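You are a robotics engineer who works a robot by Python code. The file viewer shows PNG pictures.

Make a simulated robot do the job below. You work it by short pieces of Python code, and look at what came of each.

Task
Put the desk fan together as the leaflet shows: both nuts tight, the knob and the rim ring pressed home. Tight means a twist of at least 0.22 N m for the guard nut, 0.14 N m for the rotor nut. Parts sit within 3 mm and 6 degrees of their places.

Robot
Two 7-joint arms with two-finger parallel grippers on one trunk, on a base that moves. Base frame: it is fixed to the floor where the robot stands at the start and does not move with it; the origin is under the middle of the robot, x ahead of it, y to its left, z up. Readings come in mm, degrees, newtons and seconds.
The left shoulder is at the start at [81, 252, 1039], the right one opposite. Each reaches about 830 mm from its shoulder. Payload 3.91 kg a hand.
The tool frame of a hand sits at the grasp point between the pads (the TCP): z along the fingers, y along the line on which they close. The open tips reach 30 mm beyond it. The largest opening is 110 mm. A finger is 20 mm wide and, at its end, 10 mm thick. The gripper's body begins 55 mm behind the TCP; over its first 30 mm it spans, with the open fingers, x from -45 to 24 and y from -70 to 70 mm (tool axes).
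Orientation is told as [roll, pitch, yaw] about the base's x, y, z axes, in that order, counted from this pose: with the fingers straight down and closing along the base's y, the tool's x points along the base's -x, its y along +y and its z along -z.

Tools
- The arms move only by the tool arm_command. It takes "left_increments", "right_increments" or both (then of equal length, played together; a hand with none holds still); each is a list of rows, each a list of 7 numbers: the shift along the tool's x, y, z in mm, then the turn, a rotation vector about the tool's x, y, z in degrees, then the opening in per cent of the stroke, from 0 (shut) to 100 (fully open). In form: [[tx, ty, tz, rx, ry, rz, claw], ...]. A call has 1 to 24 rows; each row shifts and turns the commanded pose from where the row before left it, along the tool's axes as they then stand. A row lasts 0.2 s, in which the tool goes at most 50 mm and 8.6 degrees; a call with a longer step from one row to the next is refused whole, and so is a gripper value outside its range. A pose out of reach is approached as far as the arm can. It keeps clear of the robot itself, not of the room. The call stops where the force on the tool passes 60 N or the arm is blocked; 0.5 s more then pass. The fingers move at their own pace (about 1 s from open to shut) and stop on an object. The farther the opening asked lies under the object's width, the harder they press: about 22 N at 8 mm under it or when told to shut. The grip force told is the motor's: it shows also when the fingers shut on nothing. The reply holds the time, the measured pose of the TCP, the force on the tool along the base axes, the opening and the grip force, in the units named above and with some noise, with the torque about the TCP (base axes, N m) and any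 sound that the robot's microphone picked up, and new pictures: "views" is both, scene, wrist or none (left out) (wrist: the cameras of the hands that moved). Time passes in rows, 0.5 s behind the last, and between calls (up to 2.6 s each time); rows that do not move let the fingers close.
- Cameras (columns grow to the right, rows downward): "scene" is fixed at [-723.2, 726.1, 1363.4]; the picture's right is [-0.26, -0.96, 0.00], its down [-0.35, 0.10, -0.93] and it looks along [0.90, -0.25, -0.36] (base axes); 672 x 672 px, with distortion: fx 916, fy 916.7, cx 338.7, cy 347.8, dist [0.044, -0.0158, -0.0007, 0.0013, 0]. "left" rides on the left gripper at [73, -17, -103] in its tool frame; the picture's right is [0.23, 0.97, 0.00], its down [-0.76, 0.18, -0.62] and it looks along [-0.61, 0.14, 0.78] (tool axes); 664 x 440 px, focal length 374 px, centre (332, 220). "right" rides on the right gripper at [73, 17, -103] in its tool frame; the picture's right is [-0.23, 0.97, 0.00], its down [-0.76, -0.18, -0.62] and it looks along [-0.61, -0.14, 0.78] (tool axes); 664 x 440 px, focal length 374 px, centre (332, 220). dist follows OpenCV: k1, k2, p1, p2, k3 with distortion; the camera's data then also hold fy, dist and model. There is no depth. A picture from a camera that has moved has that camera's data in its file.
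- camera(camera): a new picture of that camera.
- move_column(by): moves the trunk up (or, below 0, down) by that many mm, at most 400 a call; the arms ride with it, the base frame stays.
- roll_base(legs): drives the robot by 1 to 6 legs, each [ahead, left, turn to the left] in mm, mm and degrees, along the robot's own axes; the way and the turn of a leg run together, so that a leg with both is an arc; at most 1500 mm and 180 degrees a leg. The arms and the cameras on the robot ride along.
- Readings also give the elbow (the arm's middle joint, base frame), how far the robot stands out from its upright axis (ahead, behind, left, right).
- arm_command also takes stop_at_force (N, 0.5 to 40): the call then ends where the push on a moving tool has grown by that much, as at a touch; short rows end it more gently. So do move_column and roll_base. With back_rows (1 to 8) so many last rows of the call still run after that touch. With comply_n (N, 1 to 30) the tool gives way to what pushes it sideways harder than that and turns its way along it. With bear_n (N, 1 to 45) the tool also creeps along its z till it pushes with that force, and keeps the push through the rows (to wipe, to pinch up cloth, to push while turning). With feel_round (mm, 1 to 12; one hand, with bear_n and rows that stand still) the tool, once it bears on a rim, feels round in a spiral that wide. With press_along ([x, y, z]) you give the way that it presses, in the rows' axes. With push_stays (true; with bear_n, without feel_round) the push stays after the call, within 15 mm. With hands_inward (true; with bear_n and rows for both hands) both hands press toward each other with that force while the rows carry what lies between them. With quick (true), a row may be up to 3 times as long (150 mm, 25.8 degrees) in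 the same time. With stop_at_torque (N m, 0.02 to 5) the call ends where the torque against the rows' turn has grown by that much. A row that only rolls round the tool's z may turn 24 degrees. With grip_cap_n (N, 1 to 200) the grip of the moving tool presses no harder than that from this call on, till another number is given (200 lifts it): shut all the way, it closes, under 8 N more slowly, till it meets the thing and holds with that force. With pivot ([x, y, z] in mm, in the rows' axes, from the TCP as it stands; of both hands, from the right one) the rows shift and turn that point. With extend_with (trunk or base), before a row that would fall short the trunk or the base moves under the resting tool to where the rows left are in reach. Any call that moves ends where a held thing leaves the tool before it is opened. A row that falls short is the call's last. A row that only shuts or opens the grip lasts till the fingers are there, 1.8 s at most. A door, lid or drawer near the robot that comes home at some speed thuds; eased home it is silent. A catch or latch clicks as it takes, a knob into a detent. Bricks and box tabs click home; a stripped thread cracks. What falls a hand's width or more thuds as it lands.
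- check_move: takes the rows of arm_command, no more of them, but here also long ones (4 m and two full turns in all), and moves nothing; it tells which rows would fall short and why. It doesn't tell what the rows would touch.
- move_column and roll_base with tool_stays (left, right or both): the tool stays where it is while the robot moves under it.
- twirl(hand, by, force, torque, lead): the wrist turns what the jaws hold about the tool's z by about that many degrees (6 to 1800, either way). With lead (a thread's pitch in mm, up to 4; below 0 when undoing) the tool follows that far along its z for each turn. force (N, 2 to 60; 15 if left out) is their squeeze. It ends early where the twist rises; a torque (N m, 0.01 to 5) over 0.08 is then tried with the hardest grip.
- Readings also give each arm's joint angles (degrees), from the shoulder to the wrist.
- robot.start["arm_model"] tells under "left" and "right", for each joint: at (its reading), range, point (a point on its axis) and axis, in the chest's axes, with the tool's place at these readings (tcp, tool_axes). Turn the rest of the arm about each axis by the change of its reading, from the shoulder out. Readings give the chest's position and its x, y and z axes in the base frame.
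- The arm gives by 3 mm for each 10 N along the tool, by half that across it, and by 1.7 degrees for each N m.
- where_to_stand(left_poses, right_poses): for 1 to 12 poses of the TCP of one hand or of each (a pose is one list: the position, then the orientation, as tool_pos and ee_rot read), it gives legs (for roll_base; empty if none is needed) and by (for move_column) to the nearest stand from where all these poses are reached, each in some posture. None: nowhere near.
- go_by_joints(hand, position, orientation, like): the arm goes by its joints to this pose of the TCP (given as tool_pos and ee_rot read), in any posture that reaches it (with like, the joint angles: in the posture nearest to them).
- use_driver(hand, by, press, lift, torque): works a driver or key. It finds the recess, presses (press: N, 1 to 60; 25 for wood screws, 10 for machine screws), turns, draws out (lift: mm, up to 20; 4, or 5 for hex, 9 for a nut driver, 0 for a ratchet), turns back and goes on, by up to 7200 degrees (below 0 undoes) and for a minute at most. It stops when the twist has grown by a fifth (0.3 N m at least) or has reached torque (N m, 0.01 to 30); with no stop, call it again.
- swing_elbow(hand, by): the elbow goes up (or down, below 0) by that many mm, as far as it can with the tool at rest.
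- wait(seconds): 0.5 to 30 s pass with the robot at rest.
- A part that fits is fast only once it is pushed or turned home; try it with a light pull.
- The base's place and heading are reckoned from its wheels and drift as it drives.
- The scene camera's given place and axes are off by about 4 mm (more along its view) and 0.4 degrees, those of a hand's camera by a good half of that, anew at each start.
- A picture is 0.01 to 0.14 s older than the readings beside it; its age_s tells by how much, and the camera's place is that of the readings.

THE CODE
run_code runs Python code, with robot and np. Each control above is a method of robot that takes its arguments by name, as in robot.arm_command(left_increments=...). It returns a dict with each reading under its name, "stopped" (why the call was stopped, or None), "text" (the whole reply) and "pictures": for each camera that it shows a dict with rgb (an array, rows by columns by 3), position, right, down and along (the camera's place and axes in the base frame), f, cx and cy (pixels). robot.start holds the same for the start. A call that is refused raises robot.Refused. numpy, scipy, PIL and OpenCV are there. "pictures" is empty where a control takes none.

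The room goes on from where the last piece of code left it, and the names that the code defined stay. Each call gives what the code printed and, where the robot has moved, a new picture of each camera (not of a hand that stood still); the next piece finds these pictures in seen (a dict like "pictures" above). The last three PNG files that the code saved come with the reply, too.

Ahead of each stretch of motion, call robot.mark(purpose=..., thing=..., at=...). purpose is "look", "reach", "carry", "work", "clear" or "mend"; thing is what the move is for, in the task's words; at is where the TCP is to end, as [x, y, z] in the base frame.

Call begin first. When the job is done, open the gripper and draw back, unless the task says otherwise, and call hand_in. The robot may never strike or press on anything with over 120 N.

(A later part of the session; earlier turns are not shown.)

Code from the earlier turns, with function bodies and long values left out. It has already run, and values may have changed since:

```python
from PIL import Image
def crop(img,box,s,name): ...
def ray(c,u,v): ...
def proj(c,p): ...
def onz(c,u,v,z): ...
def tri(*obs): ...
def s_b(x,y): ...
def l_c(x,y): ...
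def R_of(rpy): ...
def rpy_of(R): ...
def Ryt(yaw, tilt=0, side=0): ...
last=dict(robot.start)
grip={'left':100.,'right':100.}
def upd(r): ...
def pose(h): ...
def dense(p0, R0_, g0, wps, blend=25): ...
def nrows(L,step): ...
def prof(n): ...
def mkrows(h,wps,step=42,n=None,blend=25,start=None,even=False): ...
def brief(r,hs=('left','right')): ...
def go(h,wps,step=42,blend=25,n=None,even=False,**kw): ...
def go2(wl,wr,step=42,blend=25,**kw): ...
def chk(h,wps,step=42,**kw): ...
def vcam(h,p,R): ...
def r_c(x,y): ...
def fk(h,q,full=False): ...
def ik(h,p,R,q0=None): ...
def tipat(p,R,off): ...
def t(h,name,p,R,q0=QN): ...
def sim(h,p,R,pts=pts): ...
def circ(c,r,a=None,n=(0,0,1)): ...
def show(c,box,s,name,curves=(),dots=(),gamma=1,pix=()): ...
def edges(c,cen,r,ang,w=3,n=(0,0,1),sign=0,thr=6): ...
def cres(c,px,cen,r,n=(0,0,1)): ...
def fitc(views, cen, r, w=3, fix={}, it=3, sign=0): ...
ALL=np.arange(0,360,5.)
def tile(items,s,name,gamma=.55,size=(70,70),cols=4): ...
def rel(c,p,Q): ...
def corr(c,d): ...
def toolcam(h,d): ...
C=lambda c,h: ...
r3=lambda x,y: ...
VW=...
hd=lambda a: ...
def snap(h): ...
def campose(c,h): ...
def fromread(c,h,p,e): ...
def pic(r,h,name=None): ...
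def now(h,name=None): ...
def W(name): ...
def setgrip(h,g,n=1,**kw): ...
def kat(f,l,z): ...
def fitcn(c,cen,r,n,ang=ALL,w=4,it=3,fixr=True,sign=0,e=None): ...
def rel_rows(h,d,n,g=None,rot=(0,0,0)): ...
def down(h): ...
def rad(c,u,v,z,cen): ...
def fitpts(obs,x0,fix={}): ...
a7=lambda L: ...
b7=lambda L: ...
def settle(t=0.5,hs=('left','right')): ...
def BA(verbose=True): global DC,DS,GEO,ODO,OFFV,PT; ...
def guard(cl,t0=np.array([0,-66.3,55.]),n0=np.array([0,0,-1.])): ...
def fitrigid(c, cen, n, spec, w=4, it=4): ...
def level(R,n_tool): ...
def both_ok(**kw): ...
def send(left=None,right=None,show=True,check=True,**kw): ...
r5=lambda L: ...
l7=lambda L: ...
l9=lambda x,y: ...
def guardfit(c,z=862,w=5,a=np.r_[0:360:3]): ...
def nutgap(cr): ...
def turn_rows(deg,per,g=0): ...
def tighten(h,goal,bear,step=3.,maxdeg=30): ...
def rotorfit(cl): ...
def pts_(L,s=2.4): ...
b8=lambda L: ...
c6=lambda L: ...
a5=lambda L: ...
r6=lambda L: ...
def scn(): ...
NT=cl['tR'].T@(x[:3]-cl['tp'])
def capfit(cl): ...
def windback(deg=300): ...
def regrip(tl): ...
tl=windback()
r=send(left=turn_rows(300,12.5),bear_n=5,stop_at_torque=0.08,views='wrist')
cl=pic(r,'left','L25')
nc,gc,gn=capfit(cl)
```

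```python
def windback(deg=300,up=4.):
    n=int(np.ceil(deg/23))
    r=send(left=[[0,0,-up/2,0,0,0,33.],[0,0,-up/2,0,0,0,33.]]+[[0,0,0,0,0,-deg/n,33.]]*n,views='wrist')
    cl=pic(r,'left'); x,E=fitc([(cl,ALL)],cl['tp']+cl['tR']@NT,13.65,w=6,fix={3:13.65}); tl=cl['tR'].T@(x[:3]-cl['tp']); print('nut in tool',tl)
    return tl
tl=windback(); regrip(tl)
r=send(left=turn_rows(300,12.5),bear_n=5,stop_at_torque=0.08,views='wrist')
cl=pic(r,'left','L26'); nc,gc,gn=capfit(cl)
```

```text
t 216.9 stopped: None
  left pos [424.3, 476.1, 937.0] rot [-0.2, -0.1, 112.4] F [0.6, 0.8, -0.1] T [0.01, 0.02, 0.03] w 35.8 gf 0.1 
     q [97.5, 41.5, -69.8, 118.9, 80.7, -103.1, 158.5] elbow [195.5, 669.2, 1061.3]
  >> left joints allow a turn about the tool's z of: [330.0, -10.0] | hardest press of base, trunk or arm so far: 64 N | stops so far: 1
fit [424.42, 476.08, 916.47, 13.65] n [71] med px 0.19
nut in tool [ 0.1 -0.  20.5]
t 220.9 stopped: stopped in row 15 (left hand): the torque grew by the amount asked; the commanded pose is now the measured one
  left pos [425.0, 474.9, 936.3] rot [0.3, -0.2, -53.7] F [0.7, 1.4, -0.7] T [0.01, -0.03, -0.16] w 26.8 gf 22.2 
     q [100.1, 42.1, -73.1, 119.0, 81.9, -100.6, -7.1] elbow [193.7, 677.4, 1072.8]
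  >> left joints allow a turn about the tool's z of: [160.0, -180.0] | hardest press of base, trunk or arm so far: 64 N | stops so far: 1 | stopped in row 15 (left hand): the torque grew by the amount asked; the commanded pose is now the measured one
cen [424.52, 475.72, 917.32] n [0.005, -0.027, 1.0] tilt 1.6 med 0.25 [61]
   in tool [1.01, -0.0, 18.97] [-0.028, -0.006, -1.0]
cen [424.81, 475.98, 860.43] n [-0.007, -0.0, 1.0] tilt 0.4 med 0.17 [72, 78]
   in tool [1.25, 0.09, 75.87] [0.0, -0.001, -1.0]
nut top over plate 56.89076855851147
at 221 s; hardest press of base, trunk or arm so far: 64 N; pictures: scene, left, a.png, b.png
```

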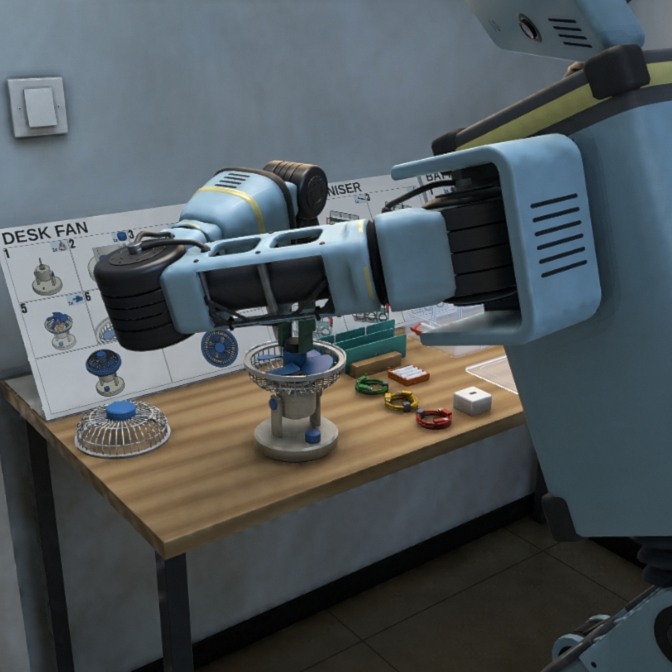

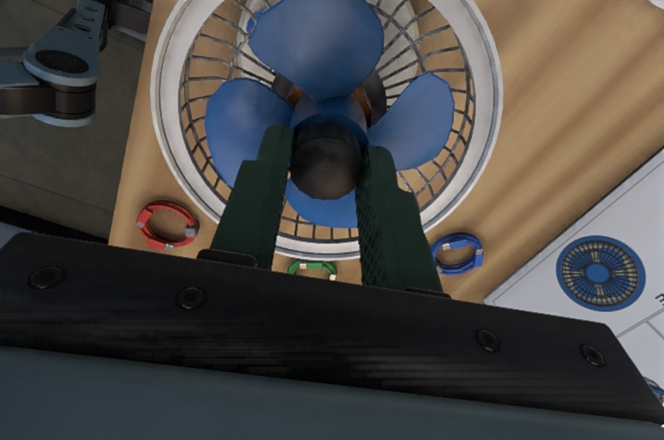

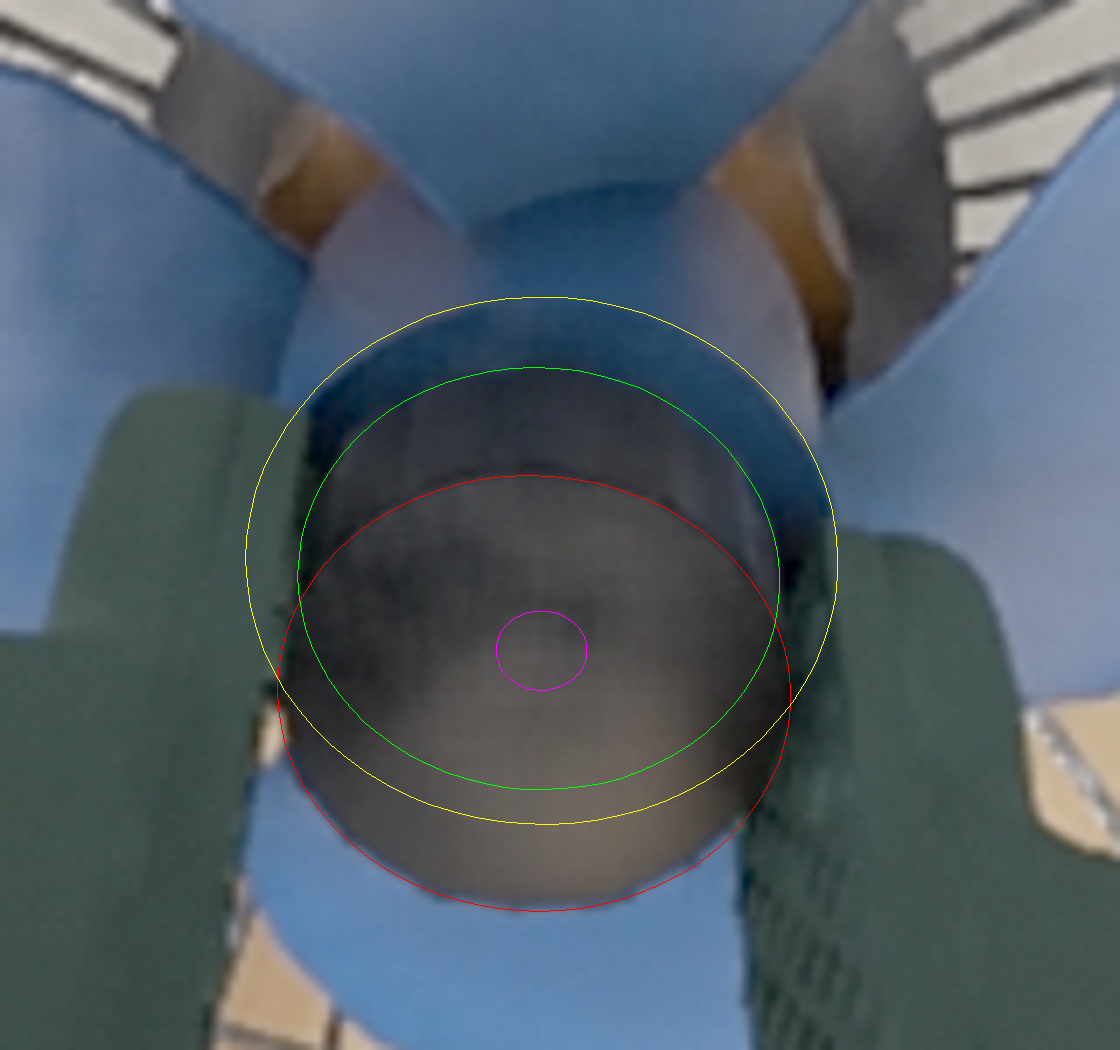

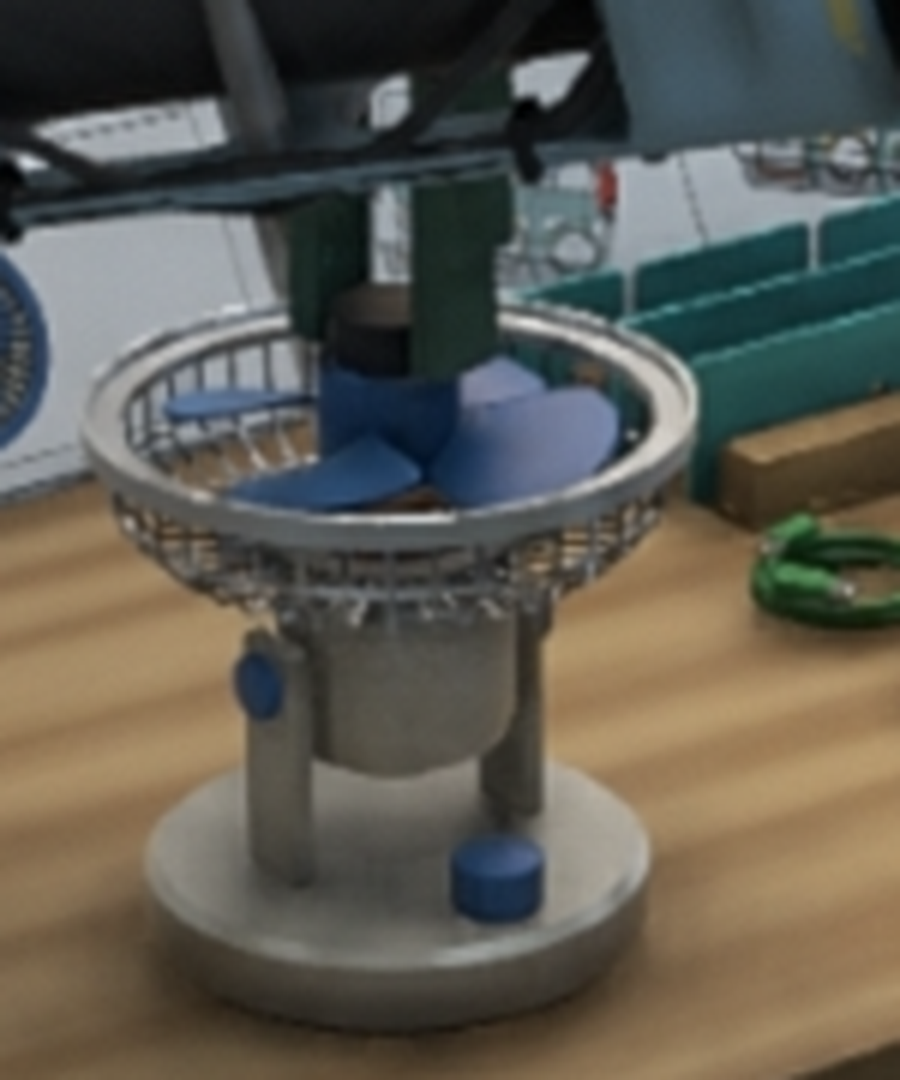

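```python
r=tighten('left',0.21,10,maxdeg=24)
r=settle(0.5,['left'])
cl=now('left','L27'); nc,gc,gn=capfit(cl)
```

```text
3.0 yaw [0.5, -0.2, -55.7] T [-0.02, 0.1, 0.17] F [-2.2, 1.2, 11.1] None []
5.0 yaw [0.3, -0.1, -57.9] T [-0.03, 0.04, 0.18] F [-1.2, -0.3, 10.6] None []
7.0 yaw [0.3, -0.3, -59.7] T [-0.04, 0.08, 0.17] F [-1.5, -2.2, 10.6] None []
9.0 yaw [0.0, -0.1, -61.8] T [-0.04, 0.07, 0.2] F [-2.2, -2.0, 11.2] None []
11.0 yaw [0.1, -0.4, -63.9] T [-0.01, 0.11, 0.19] F [-1.9, -2.5, 8.5] None []
13.0 yaw [0.3, -0.4, -65.8] T [-0.02, 0.07, 0.15] F [-2.1, -1.5, 8.4] None []
15.0 yaw [0.2, -0.3, -67.6] T [-0.09, 0.2, 0.23] F [-0.8, -0.7, 8.7] None []
t 226.7 stopped: None
  left pos [425.3, 473.9, 935.3] rot [0.2, -0.4, -67.8] F [-2.2, -1.3, 11.0] T [0.01, 0.13, 0.2] w 26.9 gf 21.7 
     q [100.1, 42.1, -73.4, 118.7, 81.9, -100.2, -21.4] elbow [194.2, 674.5, 1072.2]
  >> hardest press of base, trunk or arm so far: 64 N | stops so far: 1
cen [424.15, 476.55, 920.36] n [0.032, -0.042, 0.999] tilt 3.0 med 0.29 [67]
   in tool [2.99, -0.11, 14.92] [-0.058, 0.017, -0.998]
cen [424.98, 475.26, 861.36] n [-0.006, 0.002, 1.0] tilt 0.3 med 0.18 [74, 76]
   in tool [1.9, -0.04, 73.93] [-0.003, -0.001, -1.0]
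nut top over plate 58.99866214222436
at 227 s; hardest press of base, trunk or arm so far: 64 N; pictures: scene, left, a.png, b.png
```

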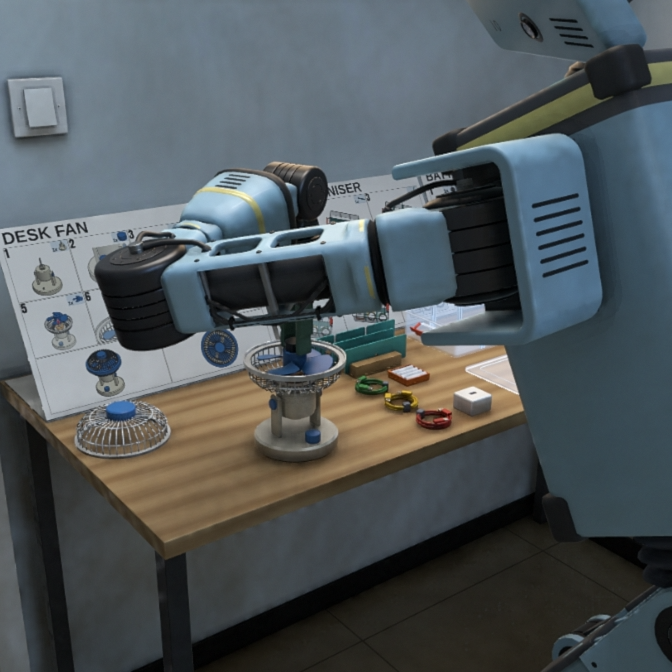

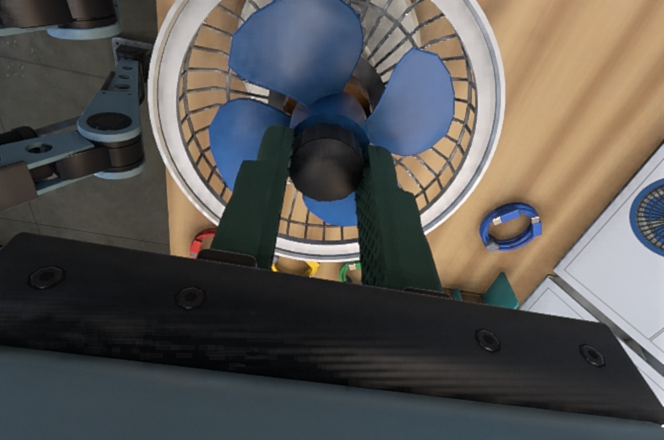

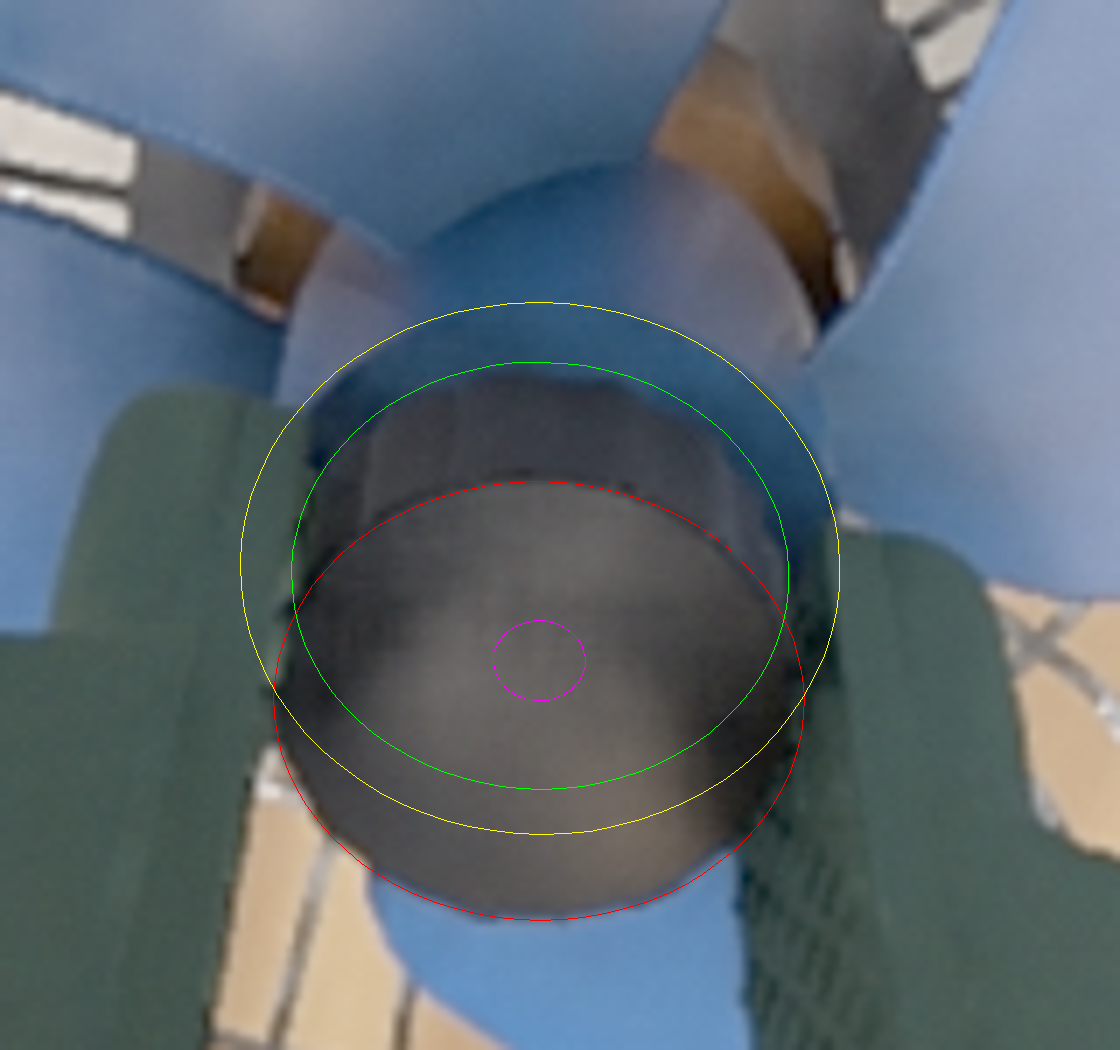

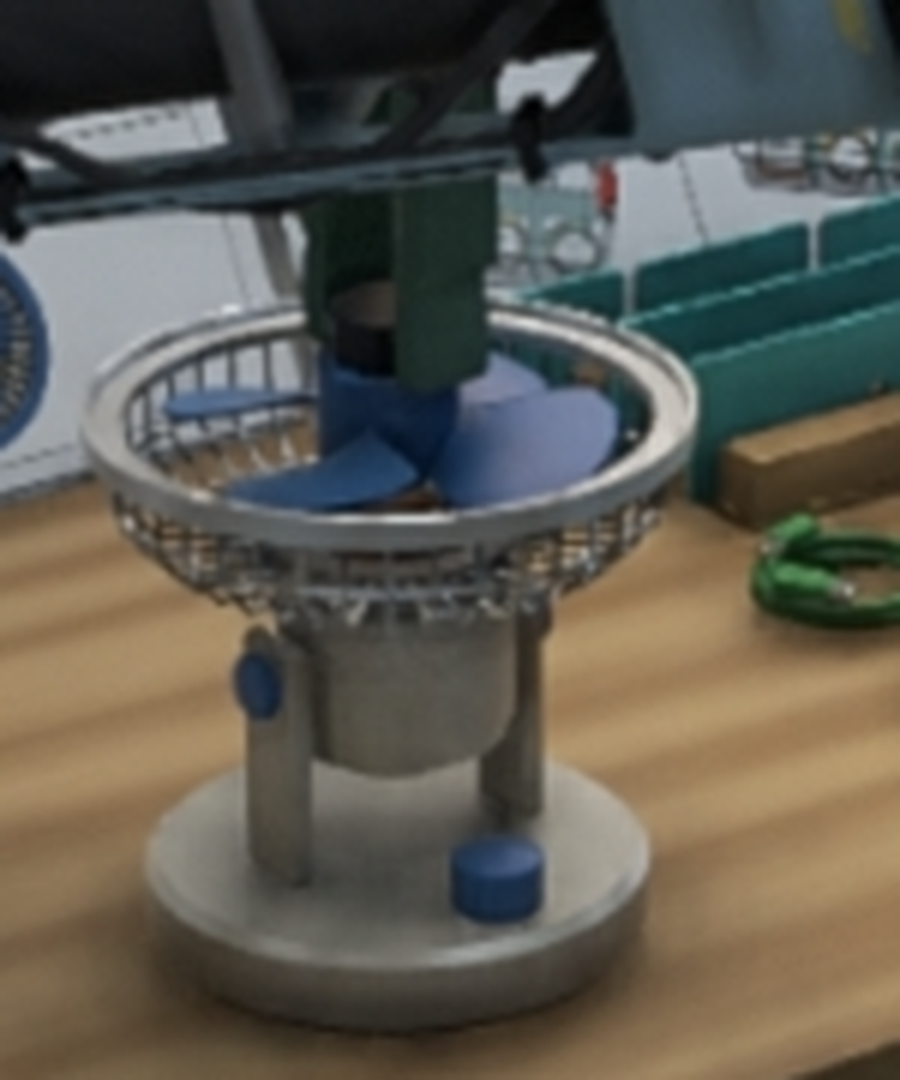

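```python
def enh(c,box=(280,115,375,210),s=7,lo=15,hi=110):
    a=np.clip((c['rgb'].astype(float)-lo)/(hi-lo),0,1)**.8
    return Image.fromarray((a*255).astype(np.uint8)).crop(box).resize(((box[2]-box[0])*s,(box[3]-box[1])*s),Image.BICUBIC)
out=Image.new('RGB',(1330,665)); out.paste(enh(VW['L26'][0]),(0,0)); out.paste(enh(VW['L27'][0]),(665,0)); out.save('a.png')
def outline(c,cen,r,ang):
    e=[]
    for a in ang:
        p=edges(c,cen,r,[a],w=3)
        e.append(np.linalg.norm(onz(c,*p[0],cen[2])[:2]-cen[:2]) if len(p) else np.nan)
    return np.array(e)
for k in ('L26','L27'):
    c=W(k); yaw=rpy_of(c['tR'])[2]; g,_,_=guardfit(c); cen=g+[0,0,55.3]
    for nm,cc,base in (('far top',cen,0),('near bottom',cen-[0,0,12],180)):
        an=np.arange(-50,51,2.); rr=outline(c,cc,13.65,yaw+base+an); ok=~np.isnan(rr); rr=rr[ok]-np.polyval(np.polyfit(an[ok],rr[ok],2),an[ok])
        print(k,nm,[(n,round(float(abs(z)),2),round(float(np.degrees(np.angle(z))/n),1)) for n in (14,16,18,20,24) for z in [2*np.mean(rr*np.exp(1j*n*np.radians(an[ok])))]])
```

```text
cen [424.81, 475.98, 860.43] n [-0.007, -0.0, 1.0] tilt 0.4 med 0.17 [72, 78]
   in tool [1.25, 0.09, 75.87] [0.0, -0.001, -1.0]
L26 far top [(14, 0.05, 4.5), (16, 0.11, 7.3), (18, 0.1, 7.8), (20, 0.03, 7.5), (24, 0.03, 5.4)]
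L26 near bottom [(14, 0.27, 10.0), (16, 0.21, 7.4), (18, 0.06, 4.2), (20, 0.07, -1.1), (24, 0.17, -0.1)]
cen [424.98, 475.26, 861.36] n [-0.006, 0.002, 1.0] tilt 0.3 med 0.18 [74, 76]
   in tool [1.9, -0.04, 73.93] [-0.003, -0.001, -1.0]
L27 far top [(14, 0.02, -3.1), (16, 0.11, -3.0), (18, 0.13, -2.1), (20, 0.03, 0.1), (24, 0.07, 1.3)]
L27 near bottom [(14, 0.24, -4.6), (16, 0.21, -4.8), (18, 0.07, -6.2), (20, 0.06, 7.5), (24, 0.02, -3.2)]
at 227 s; hardest press of base, trunk or arm so far: 64 N; pictures: a.png
```

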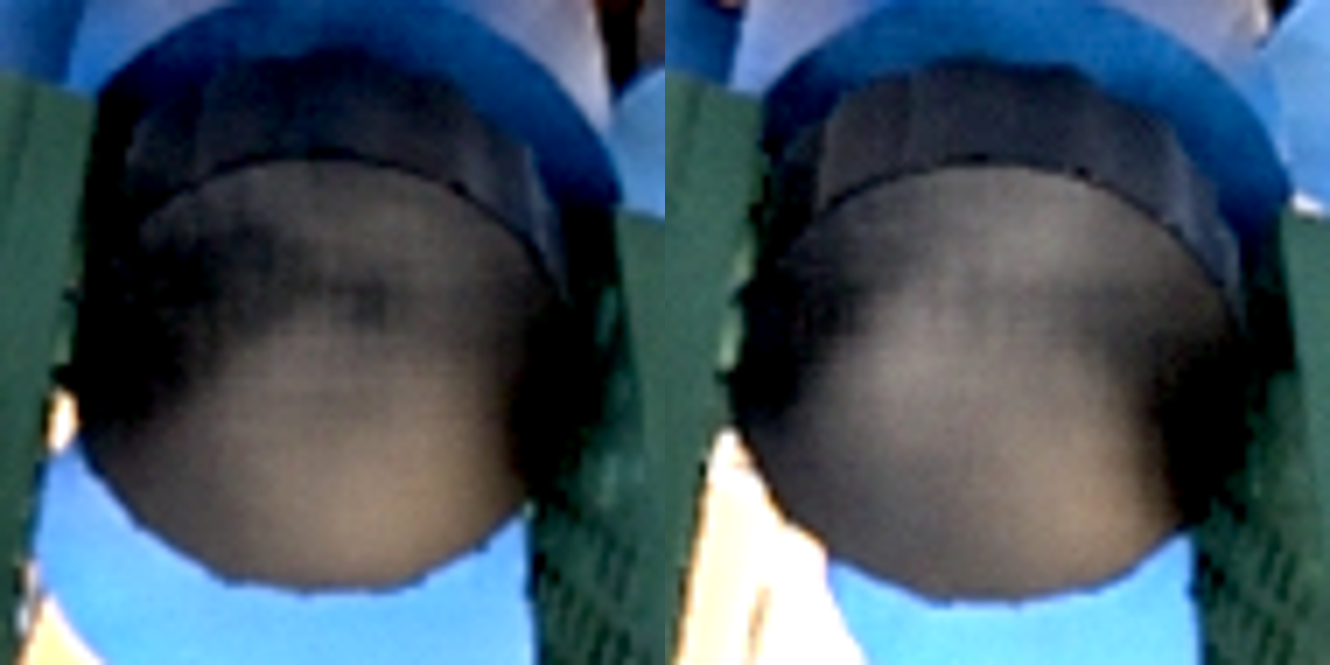

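```python
cl=now('left'); Image.fromarray(cl['rgb']).resize((1328,880),Image.BICUBIC).save('a.png')
s=snap('scene'); crop(s['rgb'],(130,260,420,480),4,'b.png'); Image.fromarray(s['rgb']).save('c.png')
print({k:last[k] for k in last if k.startswith('left_') or k.startswith('right_')}); print(grip); print(list(VW.keys()))
```

```text
{'left_tool_pos': [425.3, 473.9, 935.3], 'left_ee_rot': [0.2, -0.4, -67.8], 'left_force': [-2.2, -1.3, 11.0], 'left_ft_torque': [0.01, 0.13, 0.2], 'left_gripper_width': 26.9, 'left_grip_force': 21.7, 'left_joint angles': [100.1, 42.1, -73.4, 118.7, 81.9, -100.2, -21.4], 'left_elbow': [194.2, 674.5, 1072.2], 'right_tool_pos': [810.5, -256.6, 972.0], 'right_ee_rot': [0.2, -0.1, -52.8], 'right_force': [-0.7, 0.2, 0.4], 'right_ft_torque': [-0.04, 0.02, -0.05], 'right_gripper_width': 24.4, 'right_grip_force': 0.1, 'right_joint angles': [121.5, 82.6, -91.9, 73.5, 89.8, -92.9, 71.4], 'right_elbow': [511.2, -326.2, 1143.8], 'left_mean force': [-1.85, -1.35, 9.2], 'right_mean force': [0.1, -0.02, -0.11], 'right_still pressing with': 14, 'left_still pressing with': 10}
{'left': 0, 'right': 22.0}
['S0', 'L0', 'R0', 'R1', 'L1', 'R2', 'R3', 'R4', 'R5', 'R6', 'R7', 'R7b', 'R8', 'R9', 'L2', 'L3', 'R10', 'L4', 'R11', 'L5', 'R12', 'R13', 'L6', 'R14', 'L7', 'L8', 'L9', 'L10', 'R15', 'R16', 'R17', 'R18', 'R19', 'R20', 'R21', 'R22', 'R23', 'R24', 'L11', 'L12', 'L13', 'L14', 'L15', 'L16', 'L17', 'R25', 'L18', 'L19', 'L20', 'L21', 'L22', 'L23', 'L24', 'L25', 'L26', 'L27']
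at 227 s; hardest press of base, trunk or arm so far: 64 N; pictures: a.png, b.png, c.png
```

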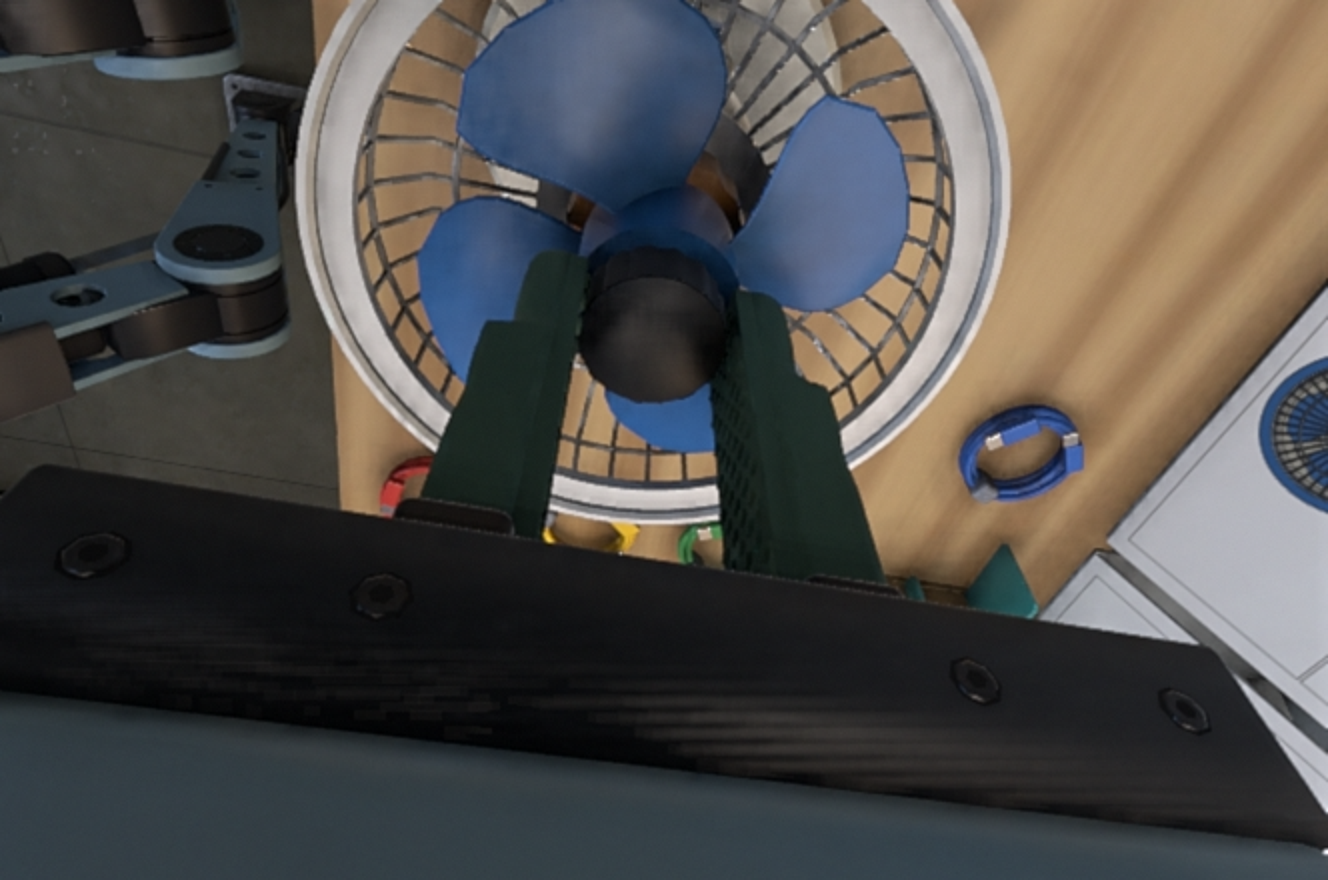

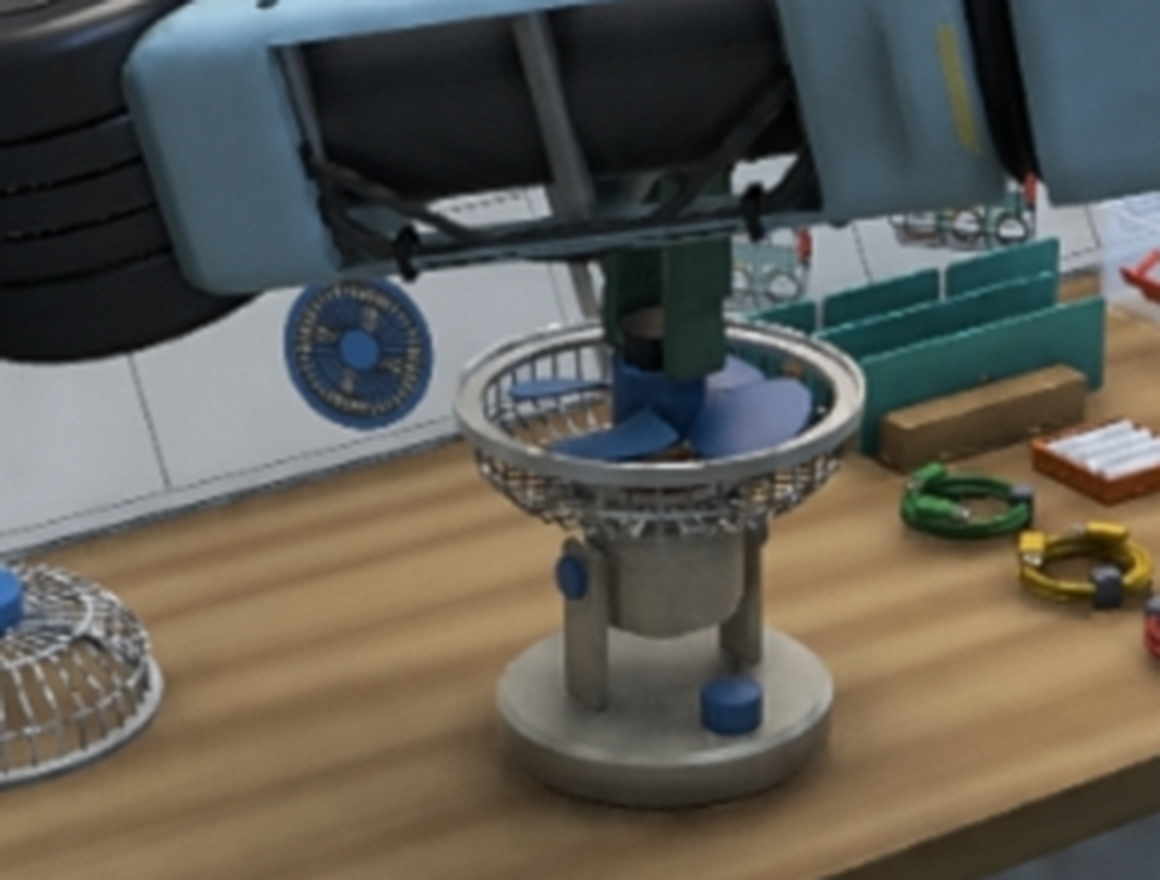

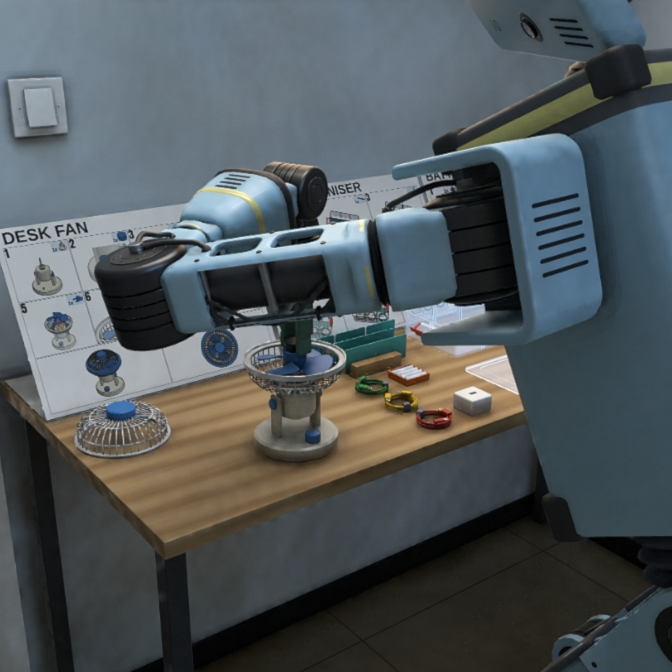

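```python
robot.mark(purpose='work',thing='rotor nut',at=[425.3,473.9,935.3])
c0=now('left')
r=tighten('left',0.26,6,step=3.,maxdeg=6)
brief(r,['left'])
c1=now('left','L28')
im=np.concatenate([c0['rgb'][0:260,140:520],c1['rgb'][0:260,140:520]],1)
Image.fromarray((255*(im/255.)**.6).astype(np.uint8)).resize((1520,520),Image.BICUBIC).save('a.png')
crop(snap('scene')['rgb'],(230,290,380,470),6,'b.png')
```

```text
3.0 yaw [0.0, -0.4, -70.6] T [-0.01, 0.1, 0.22] F [-1.6, -1.8, 6.2] None []
5.0 yaw [0.0, -0.4, -72.4] T [0.03, 0.11, 0.22] F [-1.7, -2.3, 6.0] None []
7.0 yaw [0.2, -0.1, -74.6] T [-0.11, 0.21, 0.29] F [-2.3, -2.0, 7.5] None []
t 229.1 stopped: None
  left pos [425.1, 473.9, 935.3] rot [0.2, -0.1, -74.6] F [-2.3, -2.0, 7.5] T [-0.11, 0.21, 0.29] w 26.9 gf 22.0 
     q [100.3, 42.1, -73.6, 118.8, 81.9, -100.1, -28.1] elbow [193.6, 673.8, 1073.6]
  >> left joints allow a turn about the tool's z of: [140.0, -200.0] | hardest press of base, trunk or arm so far: 64 N | stops so far: 1
at 229 s; hardest press of base, trunk or arm so far: 64 N; pictures: scene, left, a.png, b.png
```

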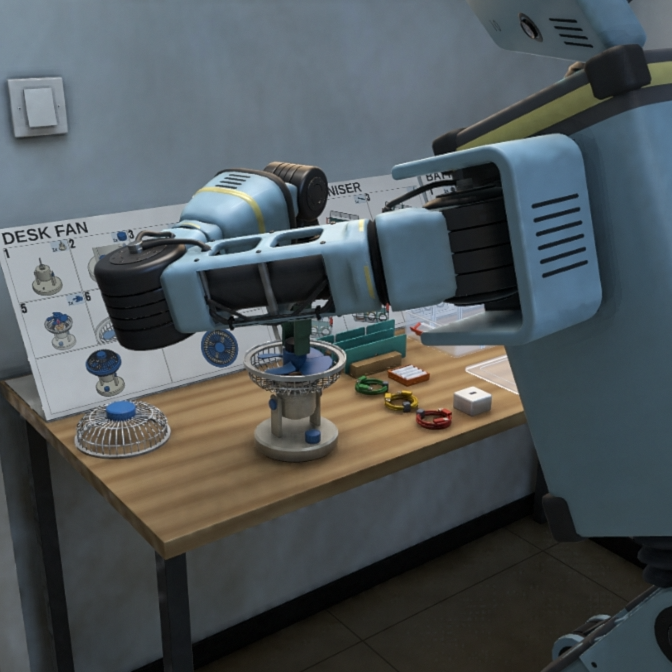

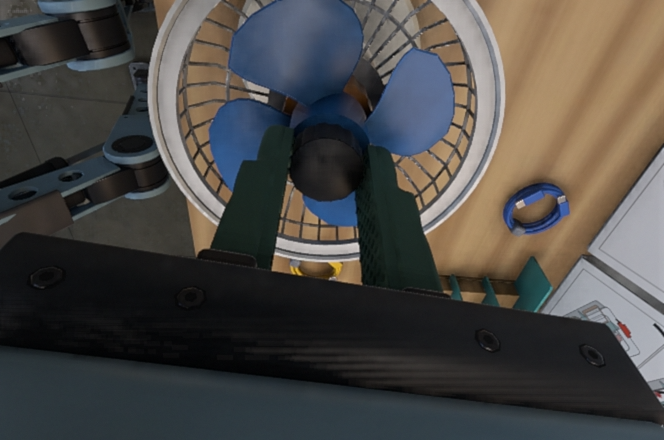

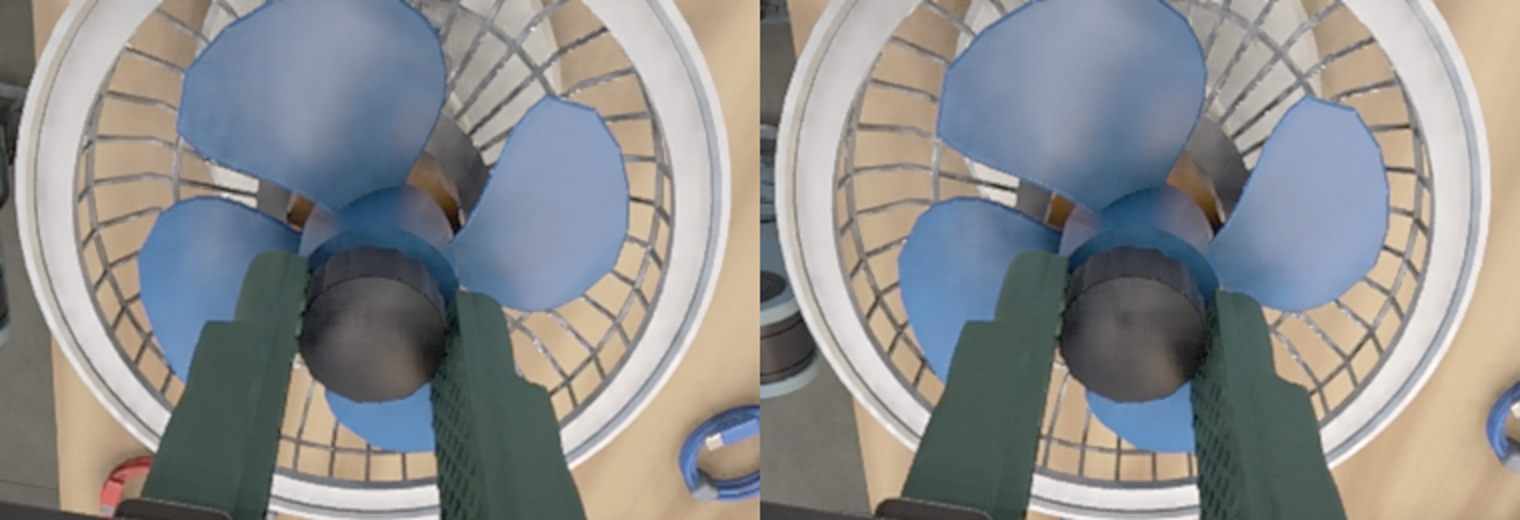

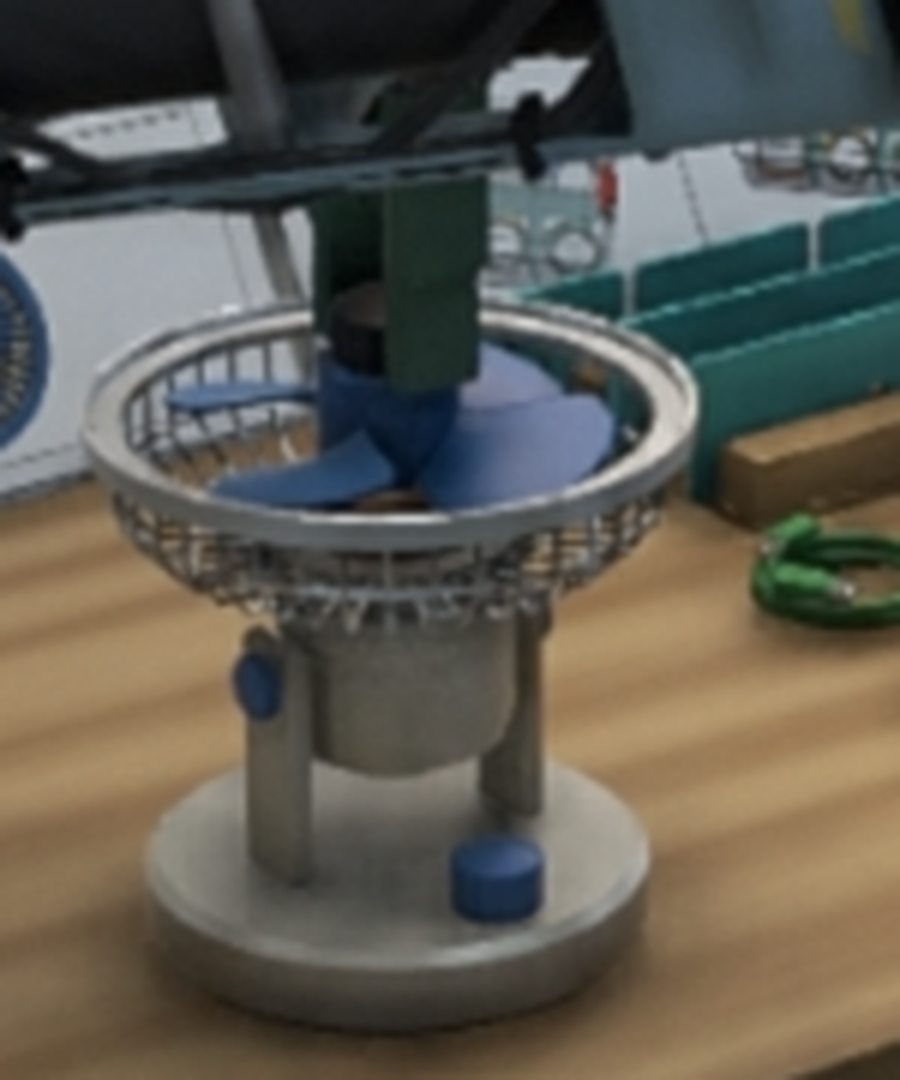

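```python
p,R=pose('left')
robot.mark(purpose='clear',thing='rotor nut',at=[425,474,975])
rows=[[0,0,-1,0,0,0,36],[0,0,-1,0,0,0,36],[0,0,-1.5,0,0,0,36],[0,0,-4,0,0,0,36],[0,0,-10,0,0,0,36],[0,0,-12,0,0,0,36],[0,0,-8,0,0,0,36]]
r=send(left=rows)
cl=pic(r,'left','L29') if 'left' in r.get('pictures',{}) else now('left','L29')
gc,gn,E=guardfit(cl)
nc,nn_,E2=fitrigid(cl,gc+[0,0,55.5],(0,0,1),[(13.65,0,ALL,0)],w=3)
RF=Ryt(-10)
t('left','fg',[508,714,829],RF); t('left','fan',[425,475,960],RF)
robot.mark(purpose='reach',thing='front guard',at=[508,714,829])
r=go('left',[([455,560,975],Ryt(-52),44),([508,714,885],RF,54)],blend=40,views='wrist')
c=pic(r,'left','L30')
show(c,(0,0,664,440),2,'a.png',[circ(np.array([508,713.8,807.5]),21),circ(np.array([508,713.8,763]),68)])
crop(snap('scene')['rgb'],(230,290,380,470),6,'b.png')
```

```text
t 230.9 stopped: None
  left pos [425.6, 474.7, 969.8] rot [0.2, 0.0, -75.1] F [0.5, 0.1, 0.0] T [-0.04, 0.02, 0.05] w 40.1 gf 0.1 
     q [104.6, 41.9, -72.1, 118.6, 86.6, -102.6, -27.9] elbow [196.9, 677.7, 1095.7]
  >> left joints allow a turn about the tool's z of: [140.0, -200.0] | hardest press of base, trunk or arm so far: 64 N | stops so far: 1
cen [423.97, 474.87, 860.72] n [-0.0, -0.001, 1.0] tilt 0.1 med 0.11 [71, 75]
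   in tool [0.58, -1.92, 109.07] [-0.001, 0.003, -1.0]
cen [423.88, 474.85, 918.17] n [0.009, -0.049, 0.999] tilt 2.9 med 0.21 [67]
   in tool [0.59, -1.8, 51.63] [-0.05, -0.0, -0.999]
left fg [108.7  39.5 -98.4  63.8  90.5 -75.3 -13. ] 0.0 elbow [ 212.8  668.4 1096.8]
left fan [ 126.7   43.  -100.   118.5   95.1  -83.9   36.8] 0.0 elbow [ 194.   677.5 1180.3]
t 233.8 stopped: None
  left pos [508.5, 712.1, 884.9] rot [-0.4, -0.2, -10.1] F [1.2, 0.1, -0.1] T [-0.01, -0.03, 0.01] w 58.0 gf 0.0 
     q [100.8, 40.7, -73.3, 67.5, 77.1, -91.1, -12.9] elbow [203.1, 668.8, 1073.7]
  >> left joints allow a turn about the tool's z of: [160.0, -190.0] | hardest press of base, trunk or arm so far: 64 N | stops so far: 1
at 234 s; hardest press of base, trunk or arm so far: 64 N; pictures: scene, left, a.png, b.png
```

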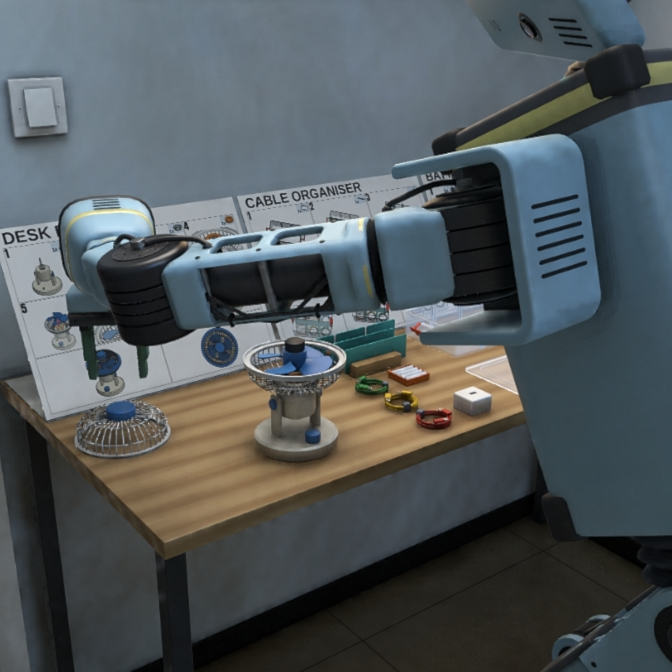

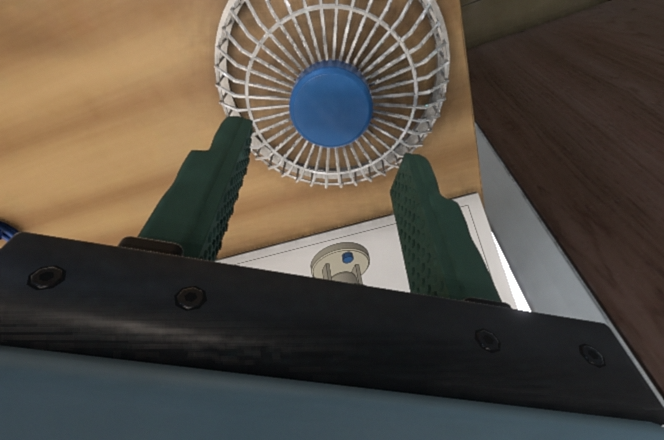

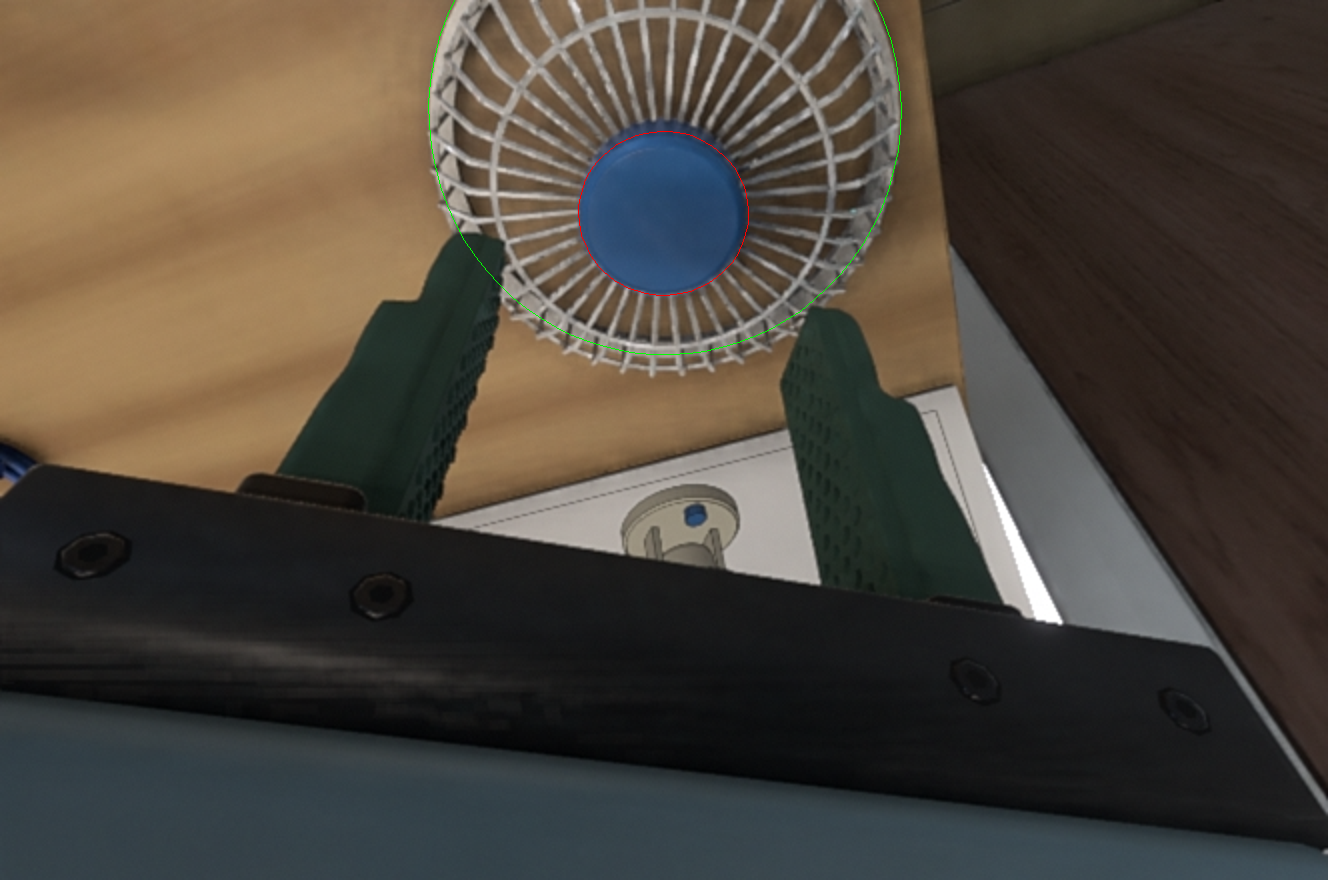

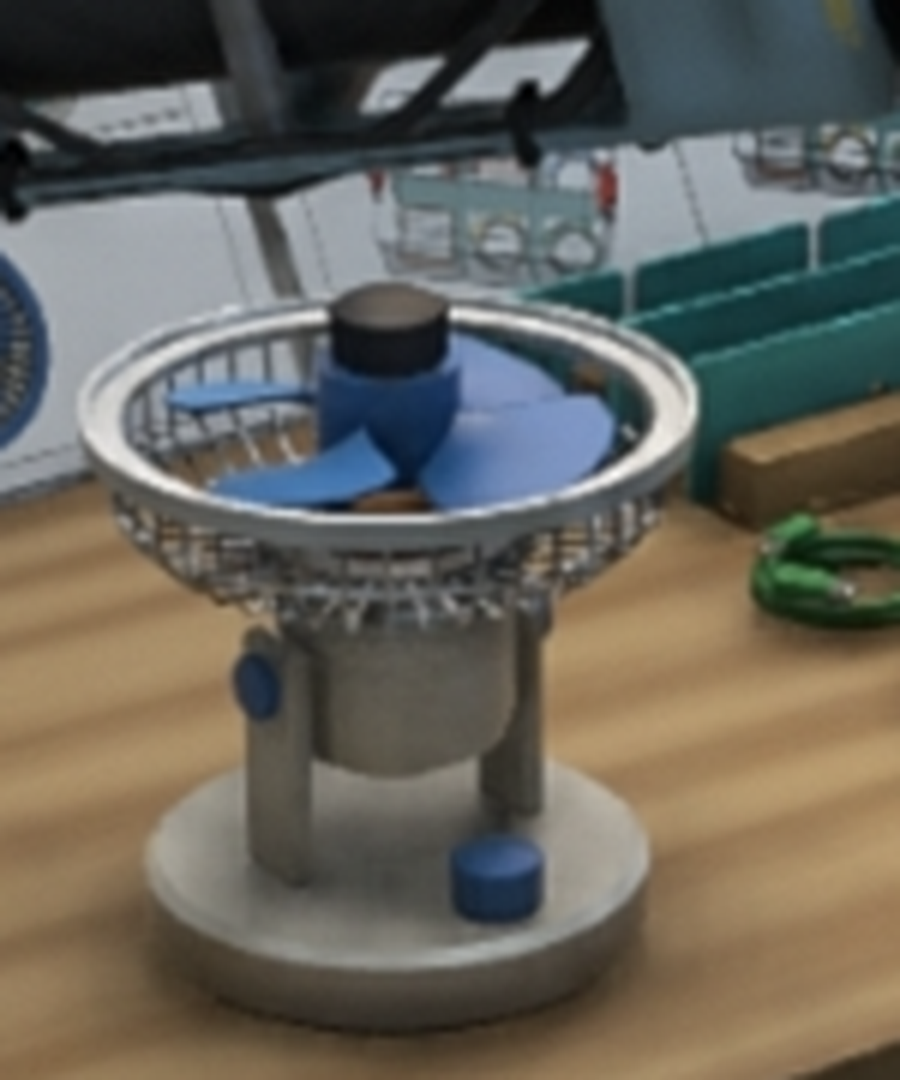

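```python
a=c0['rgb'].astype(float); b=c1['rgb'].astype(float)
b*=a.mean()/b.mean()
d=np.clip(128+(b-a)*3,0,255).astype(np.uint8)
Image.fromarray(d[0:280,120:540]).resize((1260,840),Image.BICUBIC).save('a.png')
im=np.concatenate([c0['rgb'][80:215,270:390],c1['rgb'][80:215,270:390]],1)
Image.fromarray((255*(im/255.)**.45).astype(np.uint8)).resize((1440,810),Image.BICUBIC).save('b.png')
c=W('L30')
fc,fn,E=fitrigid(c,np.array([508,713.8,807.]),(0,0,1),[(21,0,np.r_[-100:80:4],0)],w=3)
x,E=fitc([(c,np.r_[-110:90:4])],[508,713.8,807.],21,fix={2:807.})
x2,E2=fitc([(c,np.r_[70:140:2,-150:-70:2])],[508,713.8,763.],68,fix={2:763.},sign=-1)
show(c,(200,0,470,210),5,'c.png',[circ(x[:3],x[3]),circ(x2[:3],x2[3]),circ(x[:3]-[0,0,10],x[3])],pix=np.concatenate([E[0][1],E2[0][1]]))
```

```text
cen [508.15, 713.74, 806.26] n [-0.016, 0.043, 0.999] tilt 2.6 med 0.21 [45]
   in tool [0.9, 2.1, 78.62] [0.02, 0.032, -0.999]
fit [508.29, 713.43, 807.0, 20.69] n [49] med px 0.19
fit [509.77, 713.67, 763.0, 68.24] n [52] med px 0.24
at 234 s; hardest press of base, trunk or arm so far: 64 N; pictures: a.png, b.png, c.png
```

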